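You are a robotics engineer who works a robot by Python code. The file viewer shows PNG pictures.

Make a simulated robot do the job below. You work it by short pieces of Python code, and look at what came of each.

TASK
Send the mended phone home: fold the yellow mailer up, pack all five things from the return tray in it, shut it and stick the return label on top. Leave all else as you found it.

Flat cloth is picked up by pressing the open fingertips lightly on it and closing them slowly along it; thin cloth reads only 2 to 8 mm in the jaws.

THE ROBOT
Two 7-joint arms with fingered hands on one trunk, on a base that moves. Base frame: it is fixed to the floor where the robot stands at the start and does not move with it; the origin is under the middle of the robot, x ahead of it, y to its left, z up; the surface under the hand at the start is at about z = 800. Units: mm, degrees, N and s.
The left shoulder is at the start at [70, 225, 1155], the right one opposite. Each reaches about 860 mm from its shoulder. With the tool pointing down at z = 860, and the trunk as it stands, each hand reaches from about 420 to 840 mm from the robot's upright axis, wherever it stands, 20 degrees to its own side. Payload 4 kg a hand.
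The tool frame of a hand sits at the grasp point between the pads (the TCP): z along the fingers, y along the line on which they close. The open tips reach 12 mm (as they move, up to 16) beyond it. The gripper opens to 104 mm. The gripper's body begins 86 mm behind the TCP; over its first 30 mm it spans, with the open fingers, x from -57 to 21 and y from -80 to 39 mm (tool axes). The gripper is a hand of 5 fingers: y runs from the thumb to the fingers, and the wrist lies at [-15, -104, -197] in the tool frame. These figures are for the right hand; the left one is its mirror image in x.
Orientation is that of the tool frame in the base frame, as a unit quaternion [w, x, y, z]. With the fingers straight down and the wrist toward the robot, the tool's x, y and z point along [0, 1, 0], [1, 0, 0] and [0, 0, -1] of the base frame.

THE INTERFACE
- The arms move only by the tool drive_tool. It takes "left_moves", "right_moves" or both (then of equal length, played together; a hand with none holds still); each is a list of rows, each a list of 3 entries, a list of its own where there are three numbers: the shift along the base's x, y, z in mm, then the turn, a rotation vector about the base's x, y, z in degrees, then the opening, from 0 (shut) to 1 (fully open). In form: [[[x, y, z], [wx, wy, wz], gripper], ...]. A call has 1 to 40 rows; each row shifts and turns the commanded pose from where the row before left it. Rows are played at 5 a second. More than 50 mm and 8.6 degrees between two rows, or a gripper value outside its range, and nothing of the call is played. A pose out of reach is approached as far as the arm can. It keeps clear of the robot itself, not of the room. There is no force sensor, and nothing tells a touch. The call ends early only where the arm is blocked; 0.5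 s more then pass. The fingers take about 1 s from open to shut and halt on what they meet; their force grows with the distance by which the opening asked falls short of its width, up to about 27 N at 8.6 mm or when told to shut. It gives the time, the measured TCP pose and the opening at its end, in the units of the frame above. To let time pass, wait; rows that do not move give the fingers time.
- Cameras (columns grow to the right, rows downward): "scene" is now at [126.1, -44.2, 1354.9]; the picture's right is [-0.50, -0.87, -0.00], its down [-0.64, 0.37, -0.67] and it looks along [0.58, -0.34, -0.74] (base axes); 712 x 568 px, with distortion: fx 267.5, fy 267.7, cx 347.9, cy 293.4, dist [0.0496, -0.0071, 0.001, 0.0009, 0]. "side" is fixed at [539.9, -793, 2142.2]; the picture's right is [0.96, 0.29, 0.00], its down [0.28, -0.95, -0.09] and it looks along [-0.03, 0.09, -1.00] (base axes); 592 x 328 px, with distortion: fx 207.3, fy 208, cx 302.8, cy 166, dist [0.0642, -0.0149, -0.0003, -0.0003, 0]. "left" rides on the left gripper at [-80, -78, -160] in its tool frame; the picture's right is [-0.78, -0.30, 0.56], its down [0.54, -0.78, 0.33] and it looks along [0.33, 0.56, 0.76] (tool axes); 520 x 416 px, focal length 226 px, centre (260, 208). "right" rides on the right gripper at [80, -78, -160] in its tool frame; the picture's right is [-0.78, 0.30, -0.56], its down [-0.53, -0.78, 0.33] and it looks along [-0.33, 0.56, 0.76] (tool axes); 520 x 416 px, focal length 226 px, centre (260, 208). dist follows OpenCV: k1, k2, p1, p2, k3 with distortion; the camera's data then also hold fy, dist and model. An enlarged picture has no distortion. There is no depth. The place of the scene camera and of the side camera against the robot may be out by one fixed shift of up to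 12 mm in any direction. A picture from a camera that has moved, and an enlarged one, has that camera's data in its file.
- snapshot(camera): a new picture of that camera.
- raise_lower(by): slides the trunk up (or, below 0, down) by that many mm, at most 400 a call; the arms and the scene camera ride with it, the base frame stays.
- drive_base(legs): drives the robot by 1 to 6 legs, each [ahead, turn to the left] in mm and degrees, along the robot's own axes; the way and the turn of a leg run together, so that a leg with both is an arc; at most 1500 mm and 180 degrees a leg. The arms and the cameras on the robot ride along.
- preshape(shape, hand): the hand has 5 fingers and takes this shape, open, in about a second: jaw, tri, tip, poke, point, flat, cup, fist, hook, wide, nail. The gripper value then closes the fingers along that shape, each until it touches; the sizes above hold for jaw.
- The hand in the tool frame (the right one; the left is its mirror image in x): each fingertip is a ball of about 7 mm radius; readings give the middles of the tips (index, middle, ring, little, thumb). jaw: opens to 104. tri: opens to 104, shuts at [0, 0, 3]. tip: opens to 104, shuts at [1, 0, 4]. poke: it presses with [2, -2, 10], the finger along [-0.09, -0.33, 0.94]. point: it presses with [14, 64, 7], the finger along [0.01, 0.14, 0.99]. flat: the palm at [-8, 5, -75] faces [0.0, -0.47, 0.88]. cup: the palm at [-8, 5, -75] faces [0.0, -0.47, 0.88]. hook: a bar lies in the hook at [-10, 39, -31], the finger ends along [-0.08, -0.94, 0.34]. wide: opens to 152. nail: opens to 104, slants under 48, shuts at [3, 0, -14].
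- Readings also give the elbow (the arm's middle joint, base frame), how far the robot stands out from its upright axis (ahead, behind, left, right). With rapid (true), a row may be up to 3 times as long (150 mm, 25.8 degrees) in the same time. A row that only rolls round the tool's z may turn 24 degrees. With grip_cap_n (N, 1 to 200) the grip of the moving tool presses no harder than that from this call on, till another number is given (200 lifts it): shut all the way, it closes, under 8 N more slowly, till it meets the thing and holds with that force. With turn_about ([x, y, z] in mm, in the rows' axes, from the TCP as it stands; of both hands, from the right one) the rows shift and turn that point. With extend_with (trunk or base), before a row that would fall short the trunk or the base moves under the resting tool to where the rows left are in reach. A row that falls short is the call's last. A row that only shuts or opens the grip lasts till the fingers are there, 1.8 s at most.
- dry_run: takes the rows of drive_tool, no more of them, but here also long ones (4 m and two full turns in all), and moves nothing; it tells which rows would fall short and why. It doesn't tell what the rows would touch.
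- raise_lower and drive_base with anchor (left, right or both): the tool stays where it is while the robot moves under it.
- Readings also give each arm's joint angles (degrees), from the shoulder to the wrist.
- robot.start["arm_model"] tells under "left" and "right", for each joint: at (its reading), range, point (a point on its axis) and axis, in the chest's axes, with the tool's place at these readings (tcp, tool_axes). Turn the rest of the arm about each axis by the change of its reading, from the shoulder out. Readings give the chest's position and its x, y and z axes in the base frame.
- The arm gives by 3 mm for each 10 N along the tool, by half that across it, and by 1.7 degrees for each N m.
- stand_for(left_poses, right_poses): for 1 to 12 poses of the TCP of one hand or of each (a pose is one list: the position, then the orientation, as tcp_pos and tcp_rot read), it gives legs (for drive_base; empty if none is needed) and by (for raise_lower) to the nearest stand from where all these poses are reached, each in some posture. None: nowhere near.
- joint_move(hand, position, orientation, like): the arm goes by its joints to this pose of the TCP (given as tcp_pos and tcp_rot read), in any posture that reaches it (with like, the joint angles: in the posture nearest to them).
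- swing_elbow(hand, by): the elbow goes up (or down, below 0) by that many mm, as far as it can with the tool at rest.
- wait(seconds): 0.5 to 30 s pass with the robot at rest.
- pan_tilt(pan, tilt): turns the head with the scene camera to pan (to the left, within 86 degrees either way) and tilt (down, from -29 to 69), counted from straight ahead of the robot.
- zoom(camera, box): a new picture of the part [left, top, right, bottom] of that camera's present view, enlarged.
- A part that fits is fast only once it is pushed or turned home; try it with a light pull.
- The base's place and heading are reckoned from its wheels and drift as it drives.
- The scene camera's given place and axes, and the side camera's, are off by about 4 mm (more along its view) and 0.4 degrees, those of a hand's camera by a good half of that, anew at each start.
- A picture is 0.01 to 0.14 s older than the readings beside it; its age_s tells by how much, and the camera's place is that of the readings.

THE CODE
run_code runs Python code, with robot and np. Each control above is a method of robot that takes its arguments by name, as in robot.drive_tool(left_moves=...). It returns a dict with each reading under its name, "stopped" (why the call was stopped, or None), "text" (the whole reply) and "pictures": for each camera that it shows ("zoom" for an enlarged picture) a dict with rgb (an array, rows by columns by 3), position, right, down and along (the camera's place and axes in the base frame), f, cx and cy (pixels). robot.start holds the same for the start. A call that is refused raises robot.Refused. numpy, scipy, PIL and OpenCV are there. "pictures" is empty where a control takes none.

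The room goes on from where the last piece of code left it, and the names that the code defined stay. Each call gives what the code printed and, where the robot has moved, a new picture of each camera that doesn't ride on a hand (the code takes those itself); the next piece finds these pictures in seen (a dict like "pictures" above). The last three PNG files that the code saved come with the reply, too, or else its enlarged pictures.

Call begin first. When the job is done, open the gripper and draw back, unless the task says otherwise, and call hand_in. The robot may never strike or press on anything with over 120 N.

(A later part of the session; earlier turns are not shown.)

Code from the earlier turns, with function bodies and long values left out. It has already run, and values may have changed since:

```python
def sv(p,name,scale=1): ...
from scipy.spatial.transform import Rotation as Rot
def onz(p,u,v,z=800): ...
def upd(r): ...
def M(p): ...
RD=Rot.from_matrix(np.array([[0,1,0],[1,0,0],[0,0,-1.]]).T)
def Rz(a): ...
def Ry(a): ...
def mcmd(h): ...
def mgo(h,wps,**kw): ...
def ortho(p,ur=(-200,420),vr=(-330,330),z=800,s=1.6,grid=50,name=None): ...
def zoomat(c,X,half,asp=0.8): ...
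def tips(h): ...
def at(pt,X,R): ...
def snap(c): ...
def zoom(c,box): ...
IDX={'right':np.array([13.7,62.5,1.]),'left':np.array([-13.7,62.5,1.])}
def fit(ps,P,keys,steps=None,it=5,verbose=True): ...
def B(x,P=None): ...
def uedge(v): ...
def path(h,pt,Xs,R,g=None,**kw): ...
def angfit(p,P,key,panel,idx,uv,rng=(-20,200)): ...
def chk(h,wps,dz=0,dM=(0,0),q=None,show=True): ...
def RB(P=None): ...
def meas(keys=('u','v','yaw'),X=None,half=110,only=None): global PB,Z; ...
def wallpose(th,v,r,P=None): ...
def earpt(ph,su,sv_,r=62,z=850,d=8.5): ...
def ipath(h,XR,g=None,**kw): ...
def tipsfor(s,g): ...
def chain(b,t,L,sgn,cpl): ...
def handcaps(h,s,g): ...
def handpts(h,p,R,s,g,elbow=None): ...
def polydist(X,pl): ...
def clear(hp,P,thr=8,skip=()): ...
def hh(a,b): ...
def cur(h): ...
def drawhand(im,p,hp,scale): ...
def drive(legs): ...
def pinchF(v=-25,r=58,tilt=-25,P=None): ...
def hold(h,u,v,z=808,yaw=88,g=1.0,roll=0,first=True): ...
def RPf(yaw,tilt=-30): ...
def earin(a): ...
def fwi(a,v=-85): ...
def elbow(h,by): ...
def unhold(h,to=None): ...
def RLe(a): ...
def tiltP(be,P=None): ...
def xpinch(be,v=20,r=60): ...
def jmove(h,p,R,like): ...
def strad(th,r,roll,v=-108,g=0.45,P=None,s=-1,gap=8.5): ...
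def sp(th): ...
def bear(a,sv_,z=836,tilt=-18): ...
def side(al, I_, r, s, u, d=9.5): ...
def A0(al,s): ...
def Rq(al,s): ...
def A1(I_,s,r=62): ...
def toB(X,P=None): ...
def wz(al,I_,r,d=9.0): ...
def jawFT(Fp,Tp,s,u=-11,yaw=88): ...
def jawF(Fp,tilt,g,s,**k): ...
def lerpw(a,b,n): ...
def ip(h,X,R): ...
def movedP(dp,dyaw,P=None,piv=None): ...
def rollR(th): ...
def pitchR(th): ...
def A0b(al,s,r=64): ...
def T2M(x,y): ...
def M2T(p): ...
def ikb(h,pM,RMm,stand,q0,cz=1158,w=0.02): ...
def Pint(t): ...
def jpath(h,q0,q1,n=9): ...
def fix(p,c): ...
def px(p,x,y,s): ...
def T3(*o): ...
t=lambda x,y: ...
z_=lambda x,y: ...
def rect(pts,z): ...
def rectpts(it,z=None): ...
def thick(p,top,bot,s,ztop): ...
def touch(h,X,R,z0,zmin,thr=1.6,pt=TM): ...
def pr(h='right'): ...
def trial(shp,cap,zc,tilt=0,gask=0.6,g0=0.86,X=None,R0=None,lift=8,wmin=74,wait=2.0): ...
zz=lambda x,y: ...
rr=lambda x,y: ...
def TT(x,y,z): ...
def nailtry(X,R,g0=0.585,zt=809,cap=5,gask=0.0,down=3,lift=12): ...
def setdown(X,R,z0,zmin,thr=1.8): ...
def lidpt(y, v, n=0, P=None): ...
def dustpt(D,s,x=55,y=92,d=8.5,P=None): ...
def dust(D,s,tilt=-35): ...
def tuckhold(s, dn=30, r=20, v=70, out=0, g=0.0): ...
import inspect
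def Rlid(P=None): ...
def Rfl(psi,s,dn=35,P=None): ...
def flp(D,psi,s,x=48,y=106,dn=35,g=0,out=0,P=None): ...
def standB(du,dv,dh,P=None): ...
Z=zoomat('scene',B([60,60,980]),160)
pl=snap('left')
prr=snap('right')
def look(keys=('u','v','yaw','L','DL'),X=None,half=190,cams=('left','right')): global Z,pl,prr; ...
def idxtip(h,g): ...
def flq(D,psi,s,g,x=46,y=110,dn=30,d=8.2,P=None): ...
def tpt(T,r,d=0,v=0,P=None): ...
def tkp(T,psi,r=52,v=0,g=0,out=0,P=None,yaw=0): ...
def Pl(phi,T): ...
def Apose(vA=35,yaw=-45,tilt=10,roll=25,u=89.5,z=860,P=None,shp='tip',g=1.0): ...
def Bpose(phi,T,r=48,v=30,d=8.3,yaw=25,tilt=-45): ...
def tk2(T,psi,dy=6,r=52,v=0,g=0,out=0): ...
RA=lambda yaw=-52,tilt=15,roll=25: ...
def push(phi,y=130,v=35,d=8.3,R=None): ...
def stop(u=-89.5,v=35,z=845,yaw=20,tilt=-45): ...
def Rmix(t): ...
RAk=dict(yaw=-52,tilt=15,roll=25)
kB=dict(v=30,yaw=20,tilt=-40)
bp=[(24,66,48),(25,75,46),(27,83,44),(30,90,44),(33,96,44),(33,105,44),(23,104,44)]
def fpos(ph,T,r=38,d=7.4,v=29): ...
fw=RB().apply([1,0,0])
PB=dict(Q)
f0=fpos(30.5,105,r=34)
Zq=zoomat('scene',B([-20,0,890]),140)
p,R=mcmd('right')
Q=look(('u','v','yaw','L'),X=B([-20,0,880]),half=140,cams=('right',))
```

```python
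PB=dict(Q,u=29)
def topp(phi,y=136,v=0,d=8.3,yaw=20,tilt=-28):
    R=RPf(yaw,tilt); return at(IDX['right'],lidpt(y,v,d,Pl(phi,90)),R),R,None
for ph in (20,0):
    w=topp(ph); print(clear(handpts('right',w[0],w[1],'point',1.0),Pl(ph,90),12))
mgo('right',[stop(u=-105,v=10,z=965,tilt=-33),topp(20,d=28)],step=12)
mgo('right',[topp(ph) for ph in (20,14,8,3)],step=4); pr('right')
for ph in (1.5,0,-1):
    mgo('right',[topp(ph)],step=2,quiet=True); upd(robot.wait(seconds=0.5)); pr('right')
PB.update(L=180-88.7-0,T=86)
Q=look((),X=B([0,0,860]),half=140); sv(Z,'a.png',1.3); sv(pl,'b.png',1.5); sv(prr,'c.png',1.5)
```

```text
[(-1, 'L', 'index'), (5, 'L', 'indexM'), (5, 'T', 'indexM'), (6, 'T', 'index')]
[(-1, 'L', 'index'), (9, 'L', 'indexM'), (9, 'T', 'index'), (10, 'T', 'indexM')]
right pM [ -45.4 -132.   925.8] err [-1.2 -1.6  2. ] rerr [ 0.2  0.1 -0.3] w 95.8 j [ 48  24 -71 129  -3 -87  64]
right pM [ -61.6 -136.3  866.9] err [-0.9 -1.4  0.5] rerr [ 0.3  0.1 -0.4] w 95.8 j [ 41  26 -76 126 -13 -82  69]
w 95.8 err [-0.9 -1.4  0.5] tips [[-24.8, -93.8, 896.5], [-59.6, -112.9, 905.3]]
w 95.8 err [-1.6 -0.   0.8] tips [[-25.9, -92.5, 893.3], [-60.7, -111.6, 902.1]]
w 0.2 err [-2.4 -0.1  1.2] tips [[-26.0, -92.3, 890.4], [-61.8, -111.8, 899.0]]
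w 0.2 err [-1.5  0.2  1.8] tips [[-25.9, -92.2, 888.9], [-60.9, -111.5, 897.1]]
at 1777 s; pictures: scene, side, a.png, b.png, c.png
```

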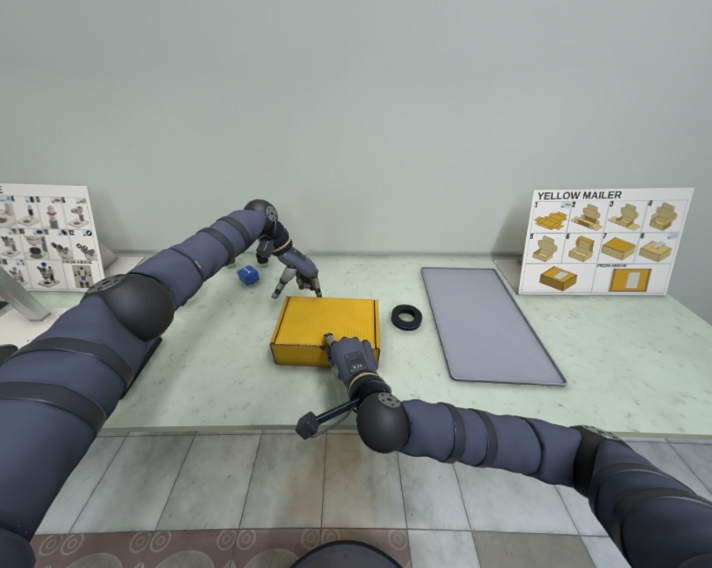

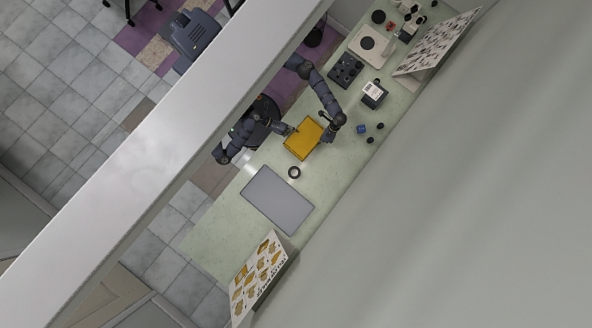

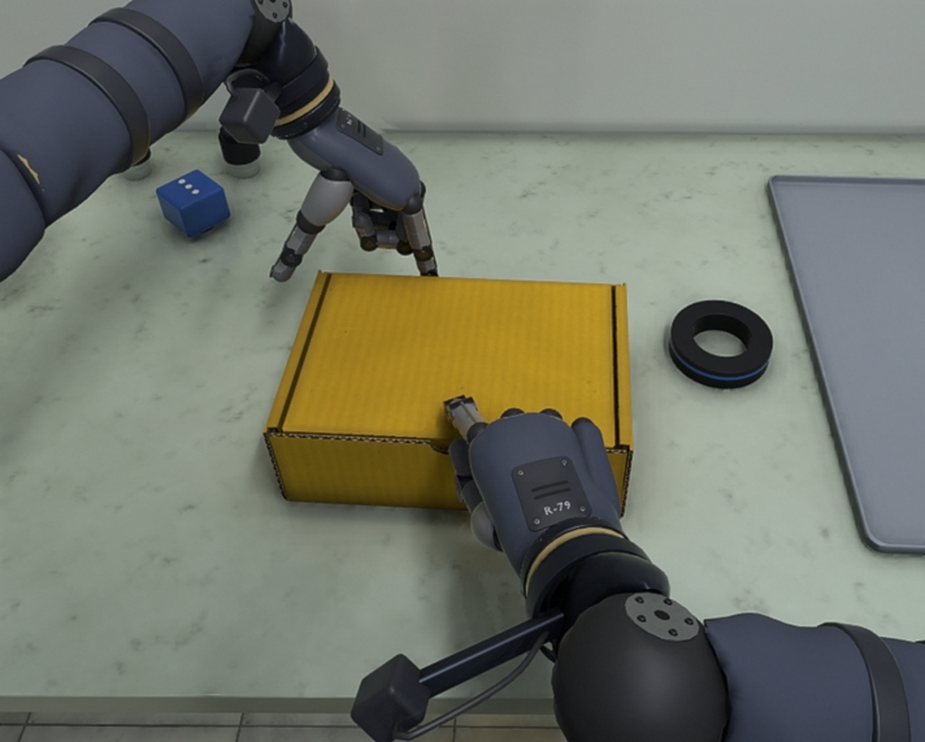

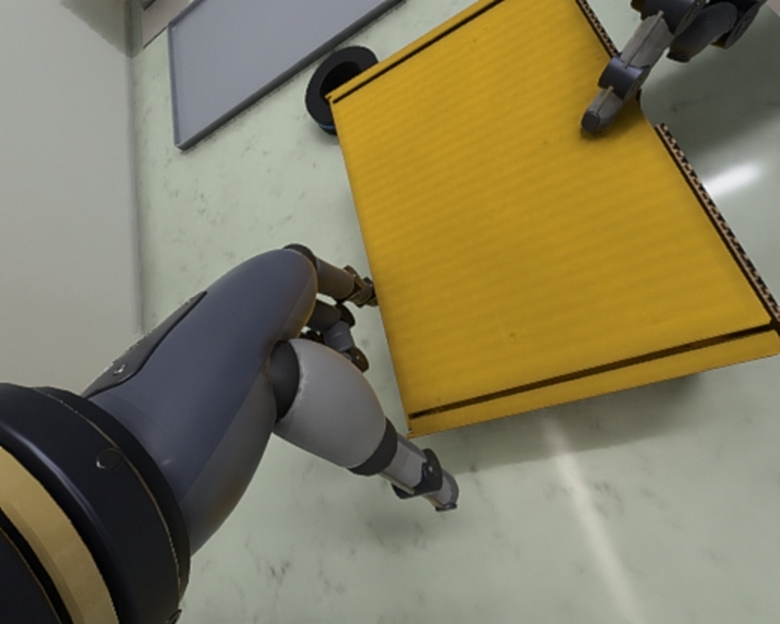

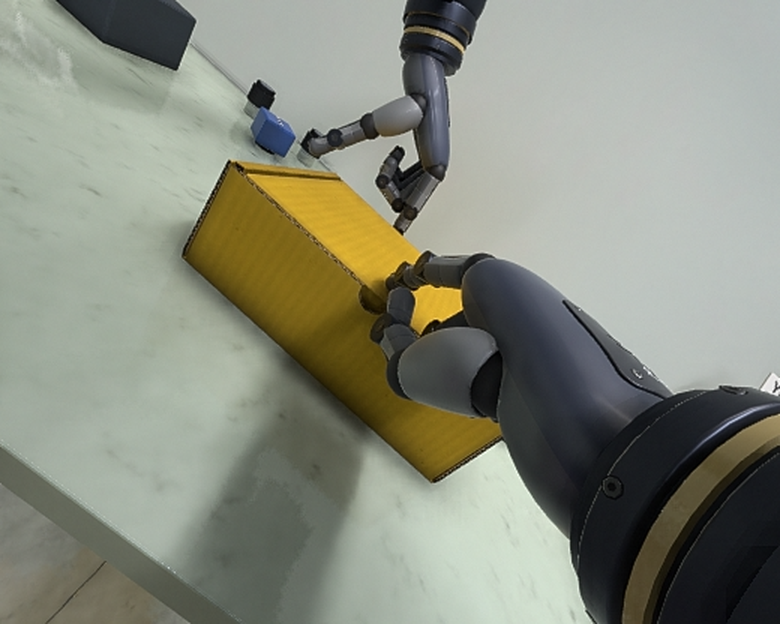

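```python
for ph in (-1.8,-2.6):
    mgo('right',[topp(ph)],step=2,quiet=True); upd(robot.wait(seconds=0.5)); pr('right')
upd(robot.wait(seconds=30)); pr('right')
mgo('right',[topp(0,d=15),topp(0,d=50)],step=5)
mgo('left',[Apose(35,u=100,z=865,**RAk),Apose(35,u=98,z=930,**RAk)],step=10)
upd(robot.wait(seconds=3))
Q=look((),X=B([0,0,860]),half=140); sv(Z,'a.png',1.3); sv(pl,'b.png',1.5); sv(prr,'c.png',1.5)
```

```text
w 96.1 err [-1.3  0.1  1.6] tips [[-25.0, -92.4, 886.7], [-60.8, -111.6, 895.0]]
w 0.4 err [-2.1 -0.6  0.8] tips [[-25.9, -92.9, 883.8], [-61.6, -112.2, 892.3]]
w 96.2 err [-2.1 -0.4  0.8] tips [[-25.8, -93.7, 883.5], [-61.6, -112.1, 892.3]]
right pM [ -62.6 -134.9  902.2] err [-1.3  0.1  1.2] rerr [ 0.3  0.  -0.5] w 96.2 j [ 44  25 -74 130  -8 -86  66]
left pM [ 87.3  34.1 944.9] err [-1.8  0.5 -2.2] rerr [-0.2 -0.1 -0.1] w 103.7 j [ 87  12 -74  34  99 -88 -58]
at 1817 s; pictures: scene, side, a.png, b.png, c.png
```

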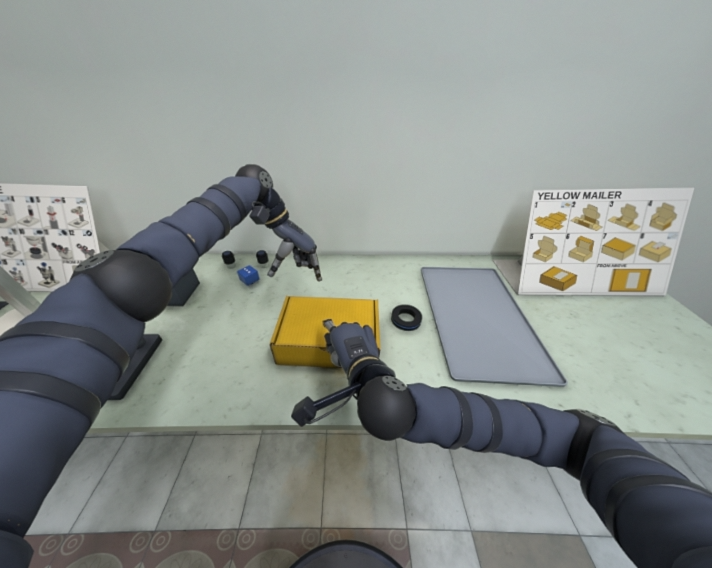

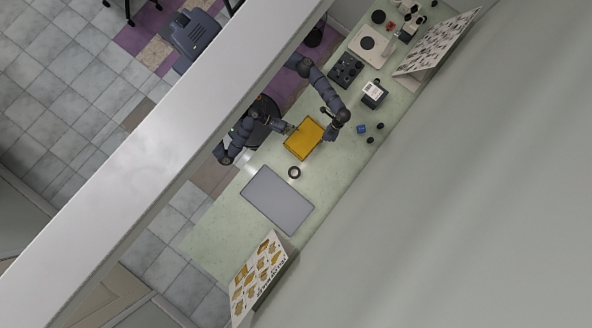

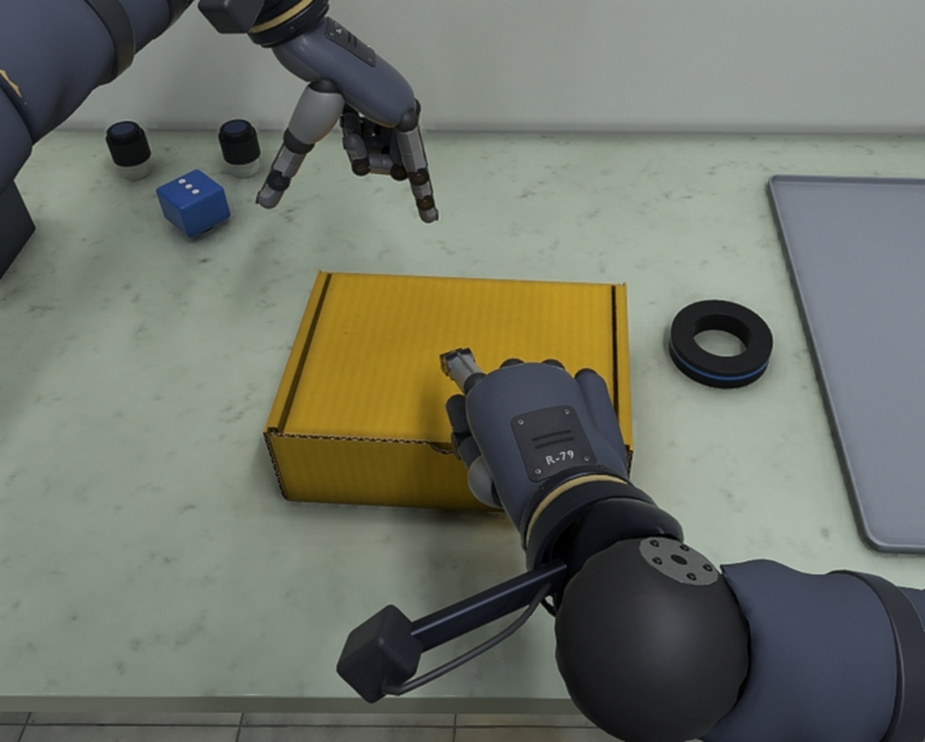

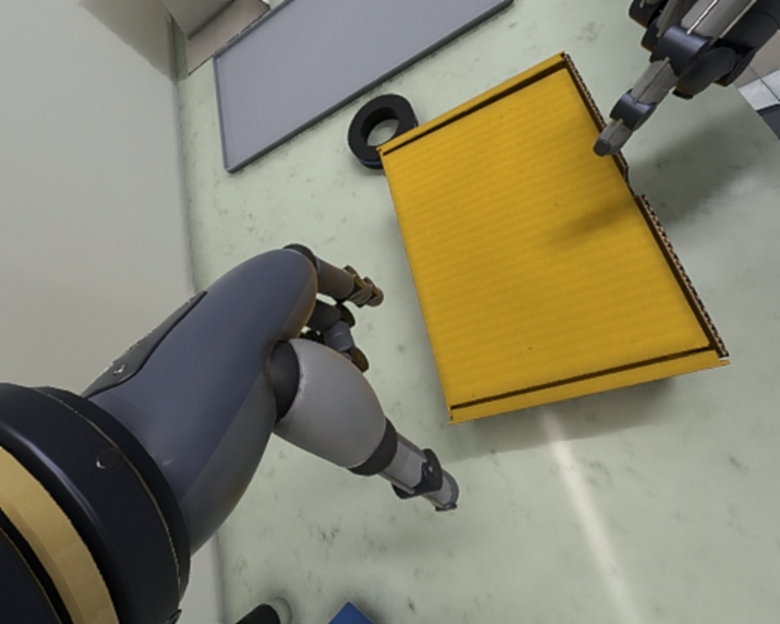

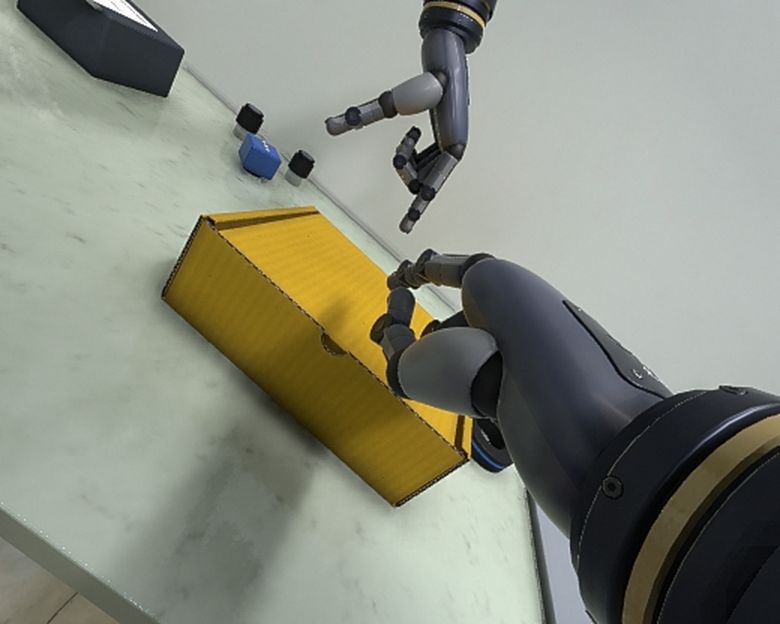

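```python
p,R=mcmd('right'); mgo('right',[(p+[-10,-20,70],R,None),(TT(-40,-330,1000),RPf(10,-28),None)],step=25)
p,R=mcmd('left'); mgo('left',[(p+[0,0,70],R,None),(B([-40,120,1090]),RB()*Rz(-25)*Ry(-10)*RD,None)],step=25)
upd(robot.wait(seconds=0.5))
ps=snap('scene')
zc=zoom('scene',[515,235,690,305]); sv(zc,'a.png',1.5)
zd=zoomat('scene',[70,430,860],110); sv(zd,'b.png',1.3)
pl=snap('left'); sv(pl,'c.png',1.5)
```

```text
right pM [  65.4 -326.1 1000.3] err [-1.9 -0.6  0.3] rerr [ 0.2  0.2 -0.4] w 96.2 j [ 46  60 -45 136  24 -72  60]
left pM [ -44.1   27.9 1089.8] err [-2.6 -0.1 -0.2] rerr [ 0.1 -0.6  0.1] w 103.7 j [ 93  57 -71 116  75 -68  34]
at 1823 s; pictures: scene, side, a.png, b.png, c.png
```

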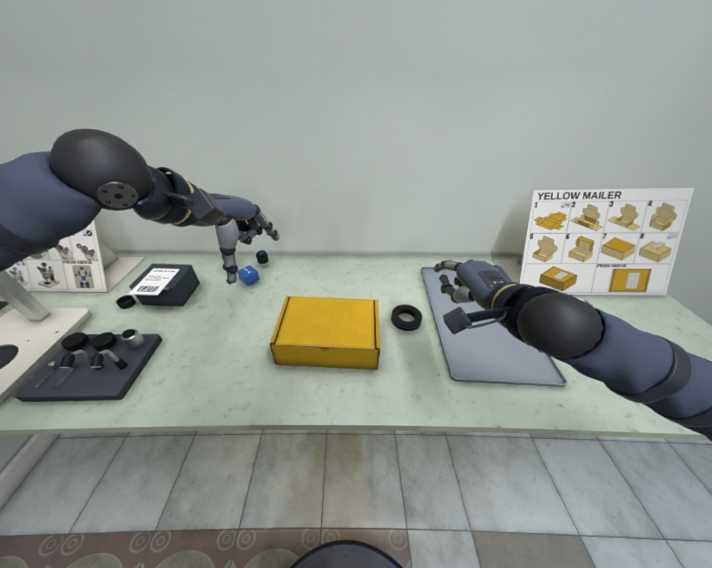

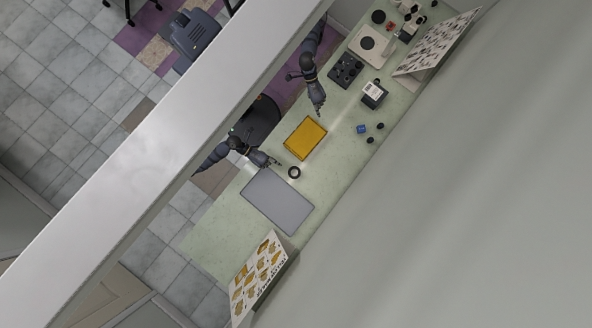

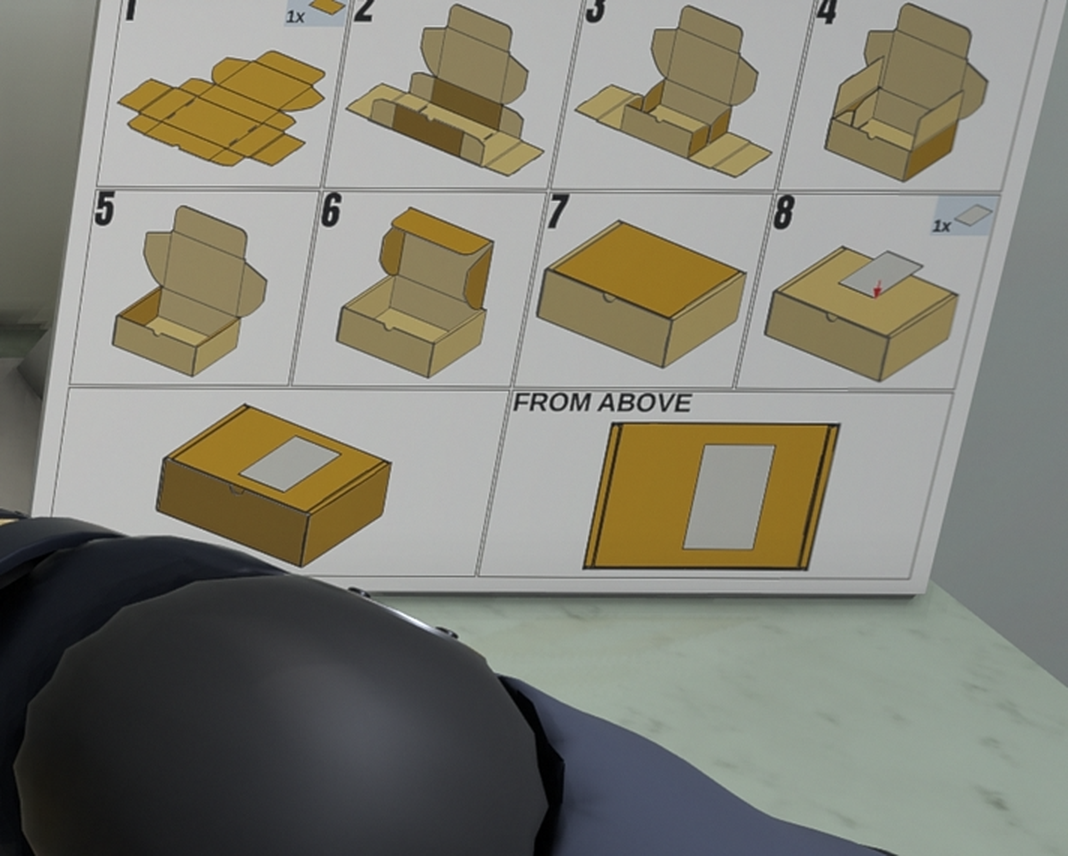

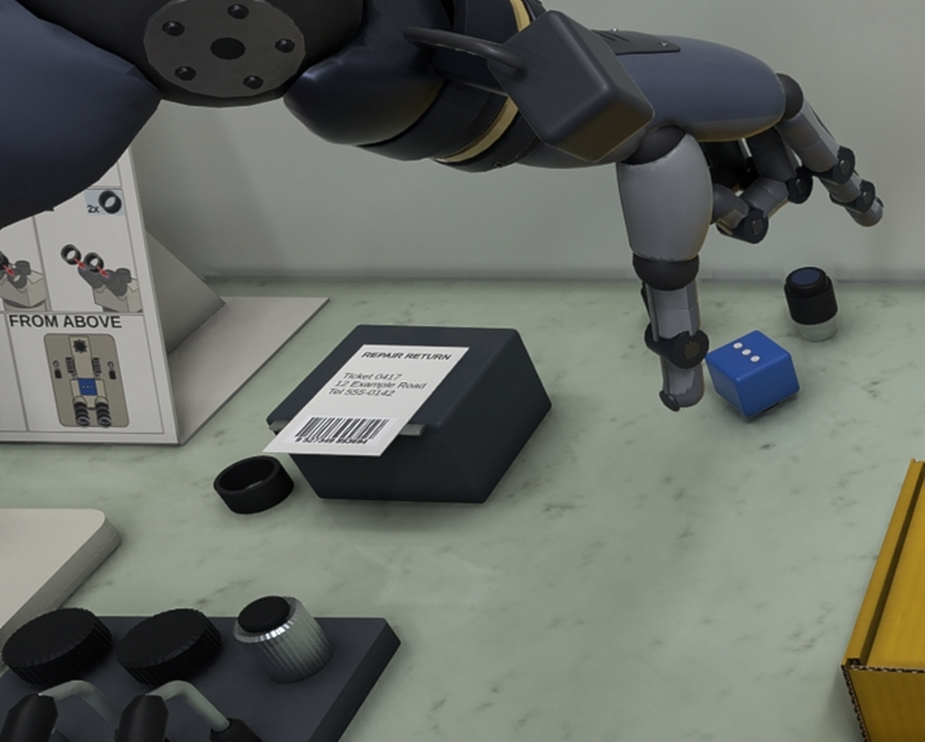

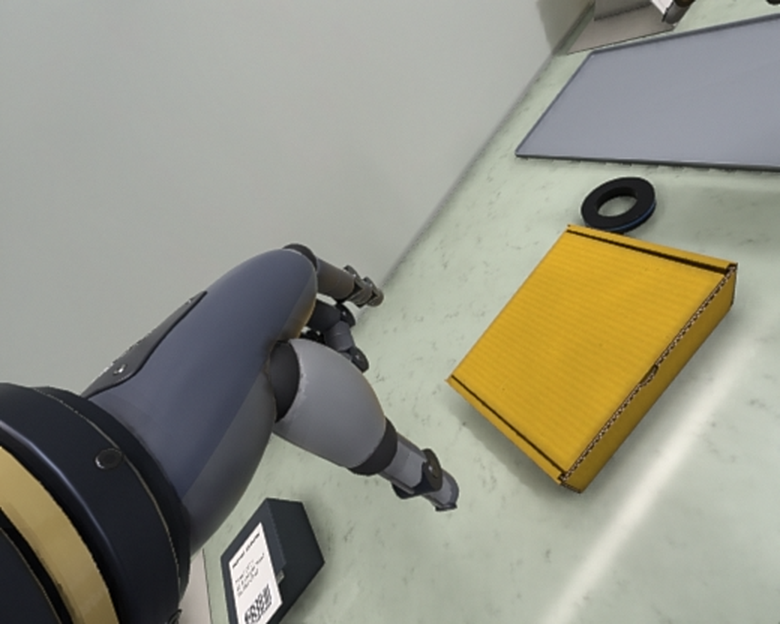

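```python
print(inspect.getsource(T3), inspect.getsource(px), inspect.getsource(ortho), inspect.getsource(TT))
RT=lambda yaw,tilt,roll=0: Rz(18.6+yaw)*Ry(tilt)*RD*Rot.from_rotvec([0,0,roll],degrees=True)
w=(TT(40,290,1010),RT(0,-25),None)
chk('left',[w])
mgo('left',[(TT(0,170,1080),RT(-12,-18),None),w],step=25)
upd(robot.wait(seconds=0.5))
l1=zoomat('left',[60,430,860],100); sv(l1,'a.png',1.7)
s1=zoomat('scene',[60,430,860],90); sv(s1,'b.png',1.3)
pl=snap('left'); sv(pl,'c.png',1.5)
```

```text
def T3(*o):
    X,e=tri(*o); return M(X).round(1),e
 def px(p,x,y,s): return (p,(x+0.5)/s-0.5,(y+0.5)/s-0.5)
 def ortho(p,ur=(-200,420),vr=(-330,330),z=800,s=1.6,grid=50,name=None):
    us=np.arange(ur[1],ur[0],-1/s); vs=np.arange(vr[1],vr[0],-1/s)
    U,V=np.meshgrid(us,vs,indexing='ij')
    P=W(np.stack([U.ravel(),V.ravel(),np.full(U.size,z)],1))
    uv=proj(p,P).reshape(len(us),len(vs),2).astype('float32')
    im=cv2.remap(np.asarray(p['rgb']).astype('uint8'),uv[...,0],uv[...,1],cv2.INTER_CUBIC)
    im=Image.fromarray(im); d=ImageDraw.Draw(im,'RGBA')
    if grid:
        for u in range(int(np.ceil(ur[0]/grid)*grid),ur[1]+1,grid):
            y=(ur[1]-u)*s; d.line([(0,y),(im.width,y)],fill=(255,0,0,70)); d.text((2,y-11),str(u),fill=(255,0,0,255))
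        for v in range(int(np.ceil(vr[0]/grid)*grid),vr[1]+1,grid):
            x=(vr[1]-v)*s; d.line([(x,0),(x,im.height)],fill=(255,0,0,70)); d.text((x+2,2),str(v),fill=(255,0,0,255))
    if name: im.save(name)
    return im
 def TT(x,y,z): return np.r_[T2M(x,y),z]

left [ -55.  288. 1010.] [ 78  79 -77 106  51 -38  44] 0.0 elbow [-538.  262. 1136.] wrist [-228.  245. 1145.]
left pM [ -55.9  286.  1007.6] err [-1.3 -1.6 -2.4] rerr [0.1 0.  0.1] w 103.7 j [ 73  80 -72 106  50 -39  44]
at 1827 s; pictures: scene, side, a.png, b.png, c.png
```

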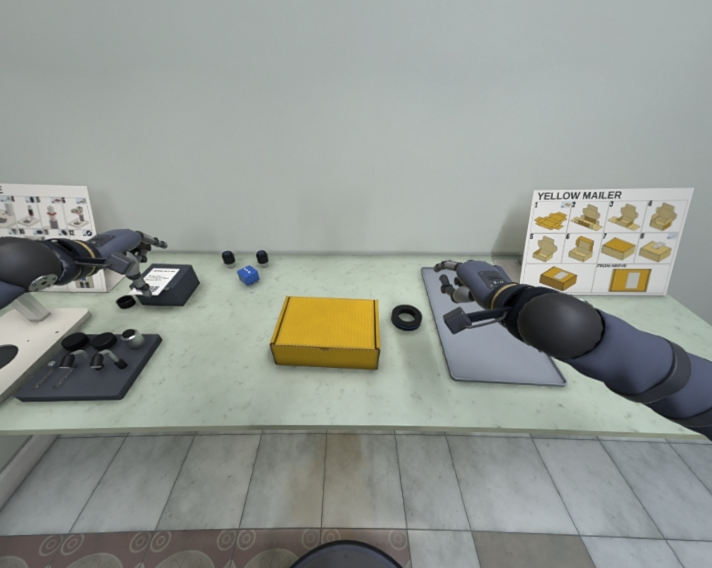

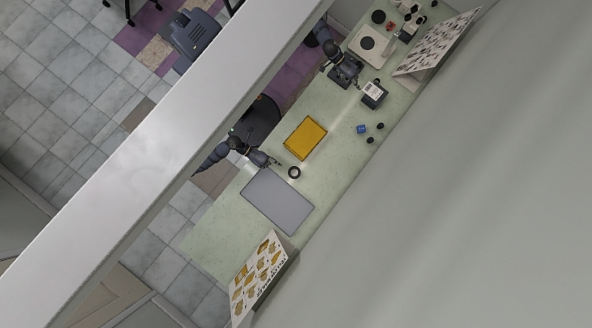

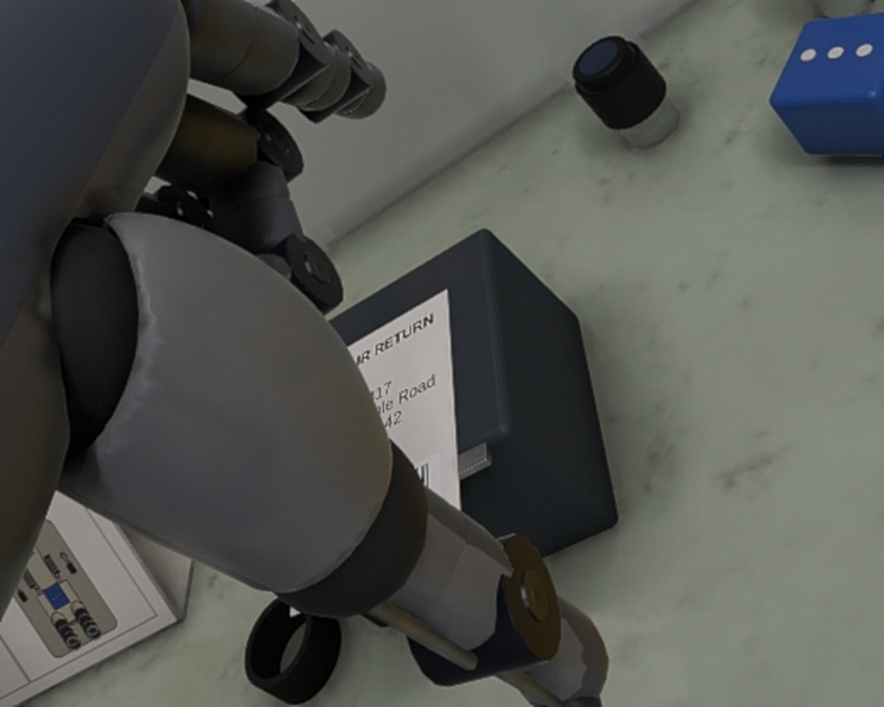

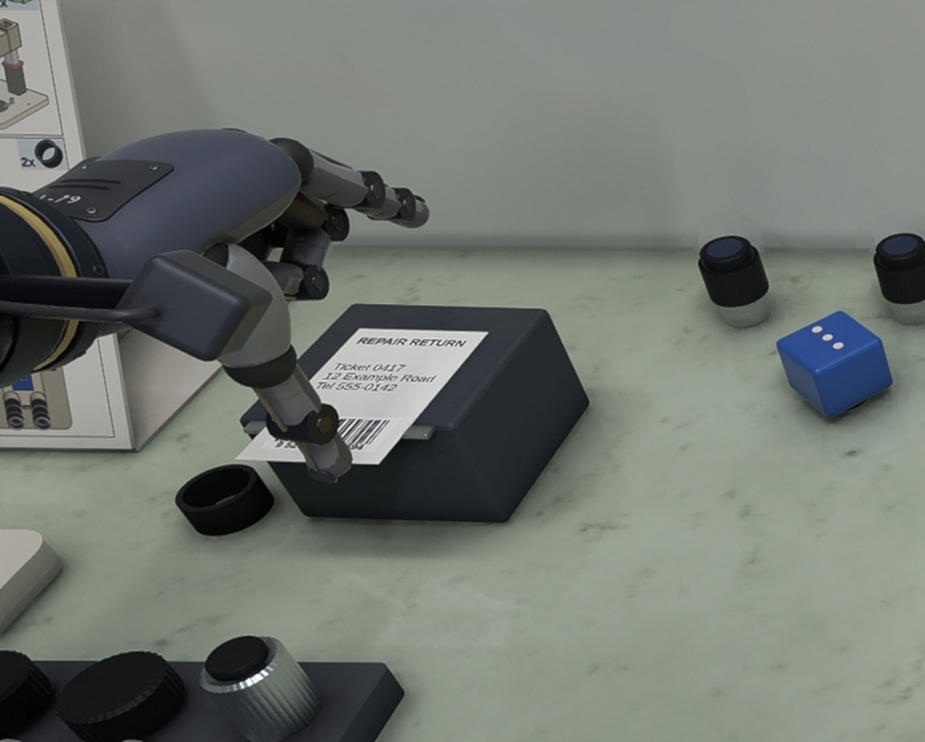

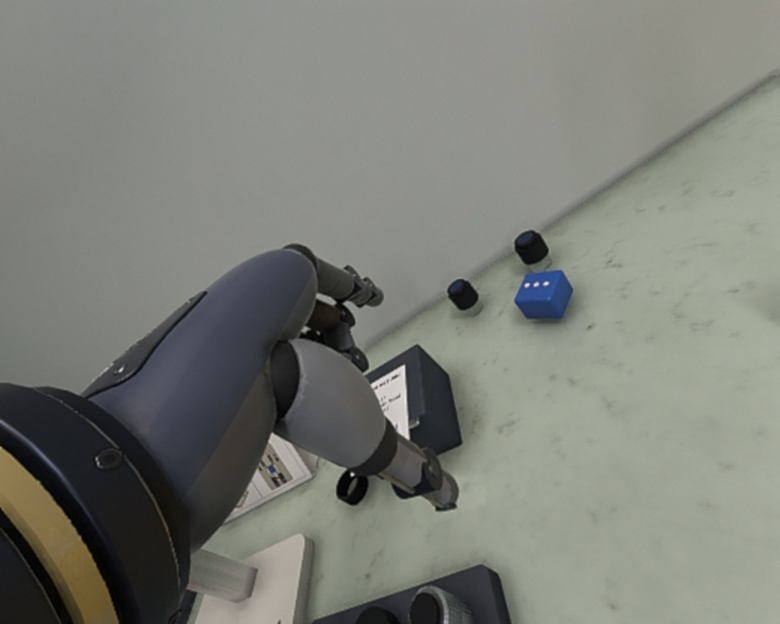

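```python
mgo('left',[(TT(30,400,1020),RT(0,-22),0.1)],step=25)
upd(robot.wait(seconds=0.5))
l2=zoomat('left',[60,430,860],100); sv(l2,'a.png',1.7)
mgo('left',[(TT(60,230,1020),RT(20,-22),0.1),(TT(110,250,1000),RT(50,-15),0.1)],step=25)
upd(robot.wait(seconds=0.5))
l3=zoomat('left',[60,430,860],100); sv(l3,'b.png',1.7)
print(M2T(M(l2['position'])),M2T(M(l3['position'])))
```

```text
left pM [-100.7  388.5 1018. ] err [-1.5 -0.2 -2. ] rerr [ 0.1 -0.3 -0.1] w 20.0 j [ 73  84 -70  90  81 -35   9]
left pM [  23.   272.2 1000.3] err [-1.5  0.2  0.3] rerr [-0.  -0.2  0. ] w 11.6 j [ 81  44 -74  84  30 -94  82]
[-104.43  322.1 ] [ 95.54 110.58]
at 1833 s; pictures: scene, side, a.png, b.png
```

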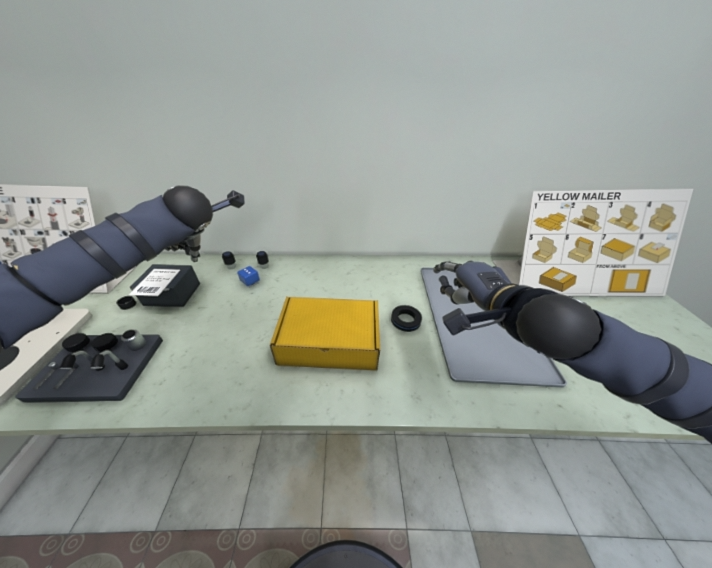

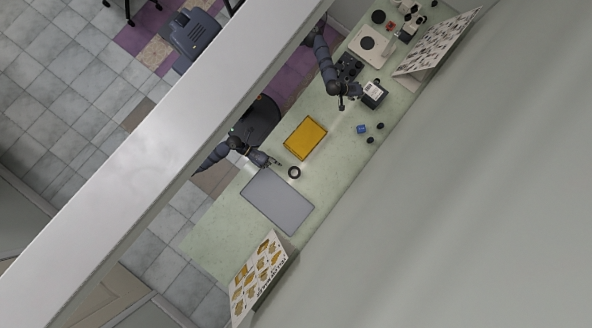

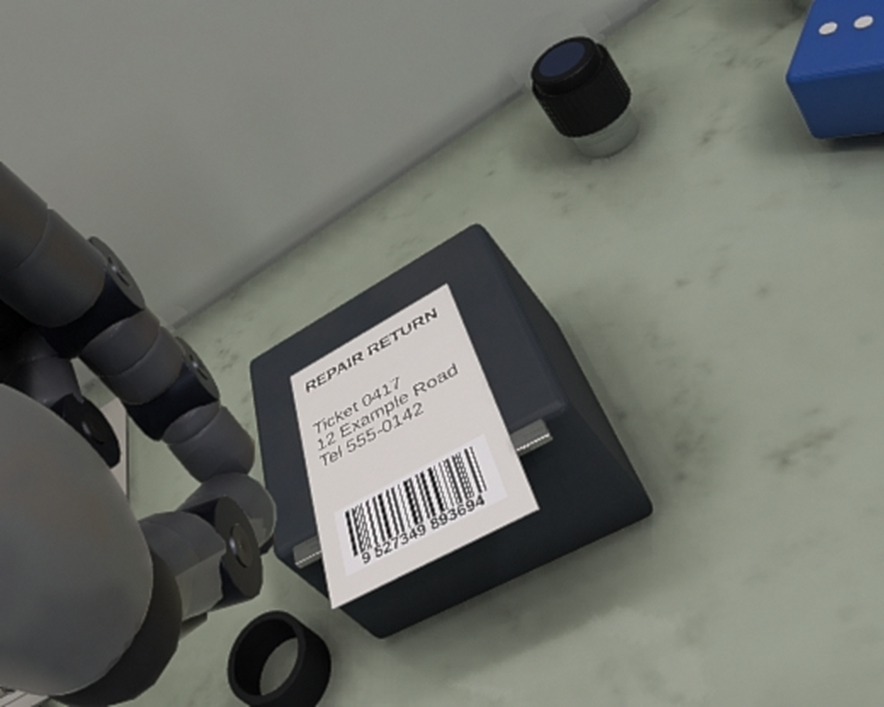

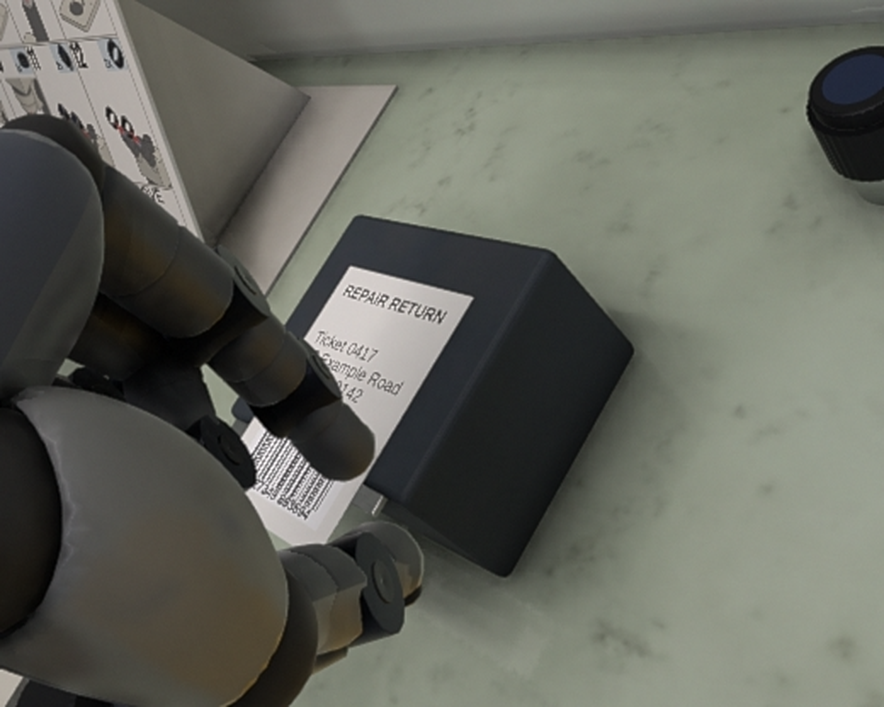

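```python
def tT(*o):
    X,e=T3(*o); return np.r_[M2T(X)[:2],X[2]].round(1),e
print('far right',tT(px(l2,447,284,1.7),px(l3,473,297,1.7),px(s1,488,332,1.3),px(l1,447,290,1.7)))
print('far left',tT(px(l2,291,377,1.7),px(l3,350,266,1.7),px(s1,359,329,1.3)))
print('near right',tT(px(l2,538,509,1.7),px(s1,380,464,1.3)))
print('near left',tT(px(l2,333,608,1.7),px(s1,236,460,1.3)))
print('bar right front',tT(px(l2,551,439,1.7),px(l3,375,514,1.7),px(s1,429,438,1.3)))
print('disp far right top',tT(px(l2,478,224,1.7),px(l3,551,249,1.7),px(s1,544,309,1.3)))
print('disp near right bottom',tT(px(l2,652,512,1.7),px(l3,506,576,1.7),px(s1,508,521,1.3)))
def onT(o,z): 
    X=M(onz(o[0],o[1],o[2],z)); return np.r_[M2T(X)[:2],X[2]].round(1)
for z in (868,872,876):
    print(z,[onT(px(l2,*q,1.7),z) for q in [(447,284),(291,377),(538,509),(333,608),(551,439),(295,567),(562,415)]])
ps=snap('scene'); s2=zoomat('scene',TT(-70,380,820),130); sv(s2,'a.png',1.3)
```

```text
far right (array([213.9, 373.6, 873.1]), [1.0, 1.8, 1.4, 1.5])
far left (array([216.3, 449.5, 873.8]), [0.7, 1.8, 1.5])
near right (array([101.6, 377. , 870.5]), [1.3, 1.3])
near left (array([104.8, 454.8, 869.7]), [1.4, 1.4])
bar right front (array([123.6, 364.1, 870.6]), [1.4, 2.1, 1.8])
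disp far right top (array([240.2, 352. , 871.3]), [1.6, 2.1, 0.5])
disp near right bottom (array([132.3, 354.6, 799.6]), [1.5, 1.8, 1.8])
868 [array([219.7, 373.6, 868. ]), array([222.2, 452. , 868. ]), array([101.9, 377.8, 868. ]), array([104.6, 455.9, 868. ]), array([123.9, 364.4, 868. ]), array([128.3, 467.6, 868. ]), array([130.5, 357.6, 868. ])]
872 [array([214.8, 372.8, 872. ]), array([217.3, 450.1, 872. ]), array([ 98.8, 376.9, 872. ]), array([101.5, 453.9, 872. ]), array([120.5, 363.7, 872. ]), array([124.9, 465.4, 872. ]), array([127. , 357.1, 872. ])]
876 [array([210. , 372.1, 876. ]), array([212.5, 448.2, 876. ]), array([ 95.7, 376.1, 876. ]), array([ 98.3, 451.9, 876. ]), array([117.1, 363.1, 876. ]), array([121.4, 463.2, 876. ]), array([123.5, 356.6, 876. ])]
at 1833 s; pictures: a.png
```

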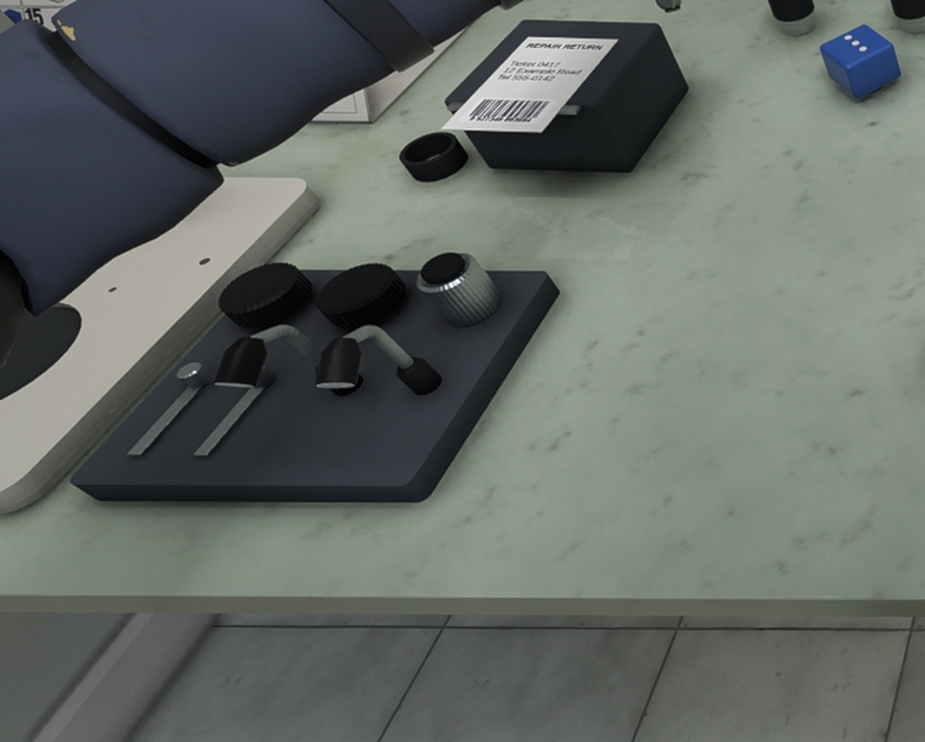

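```python
mgo('left',[(TT(40,230,1040),RT(20,-20),0.1),(TT(-60,250,1060),RT(15,5),0.1)],step=25)
upd(robot.wait(seconds=0.5))
pl=snap('left'); sv(pl,'c.png',1.5)
try:
    l4=zoomat('left',TT(-90,390,850),130); sv(l4,'b.png',1.7)
except Exception as e: print(e)
sd=zoomat('side',TT(-60,390,850),200); sv(sd,'a.png',1.7)
```

```text
left pM [-138.9  218.1 1060.7] err [-2.3  0.3  0.7] rerr [-0.  -0.4  0.2] w 11.6 j [ 88  73 -66 111  72 -90  49]
at 1836 s; pictures: scene, side, c.png, b.png, a.png
```

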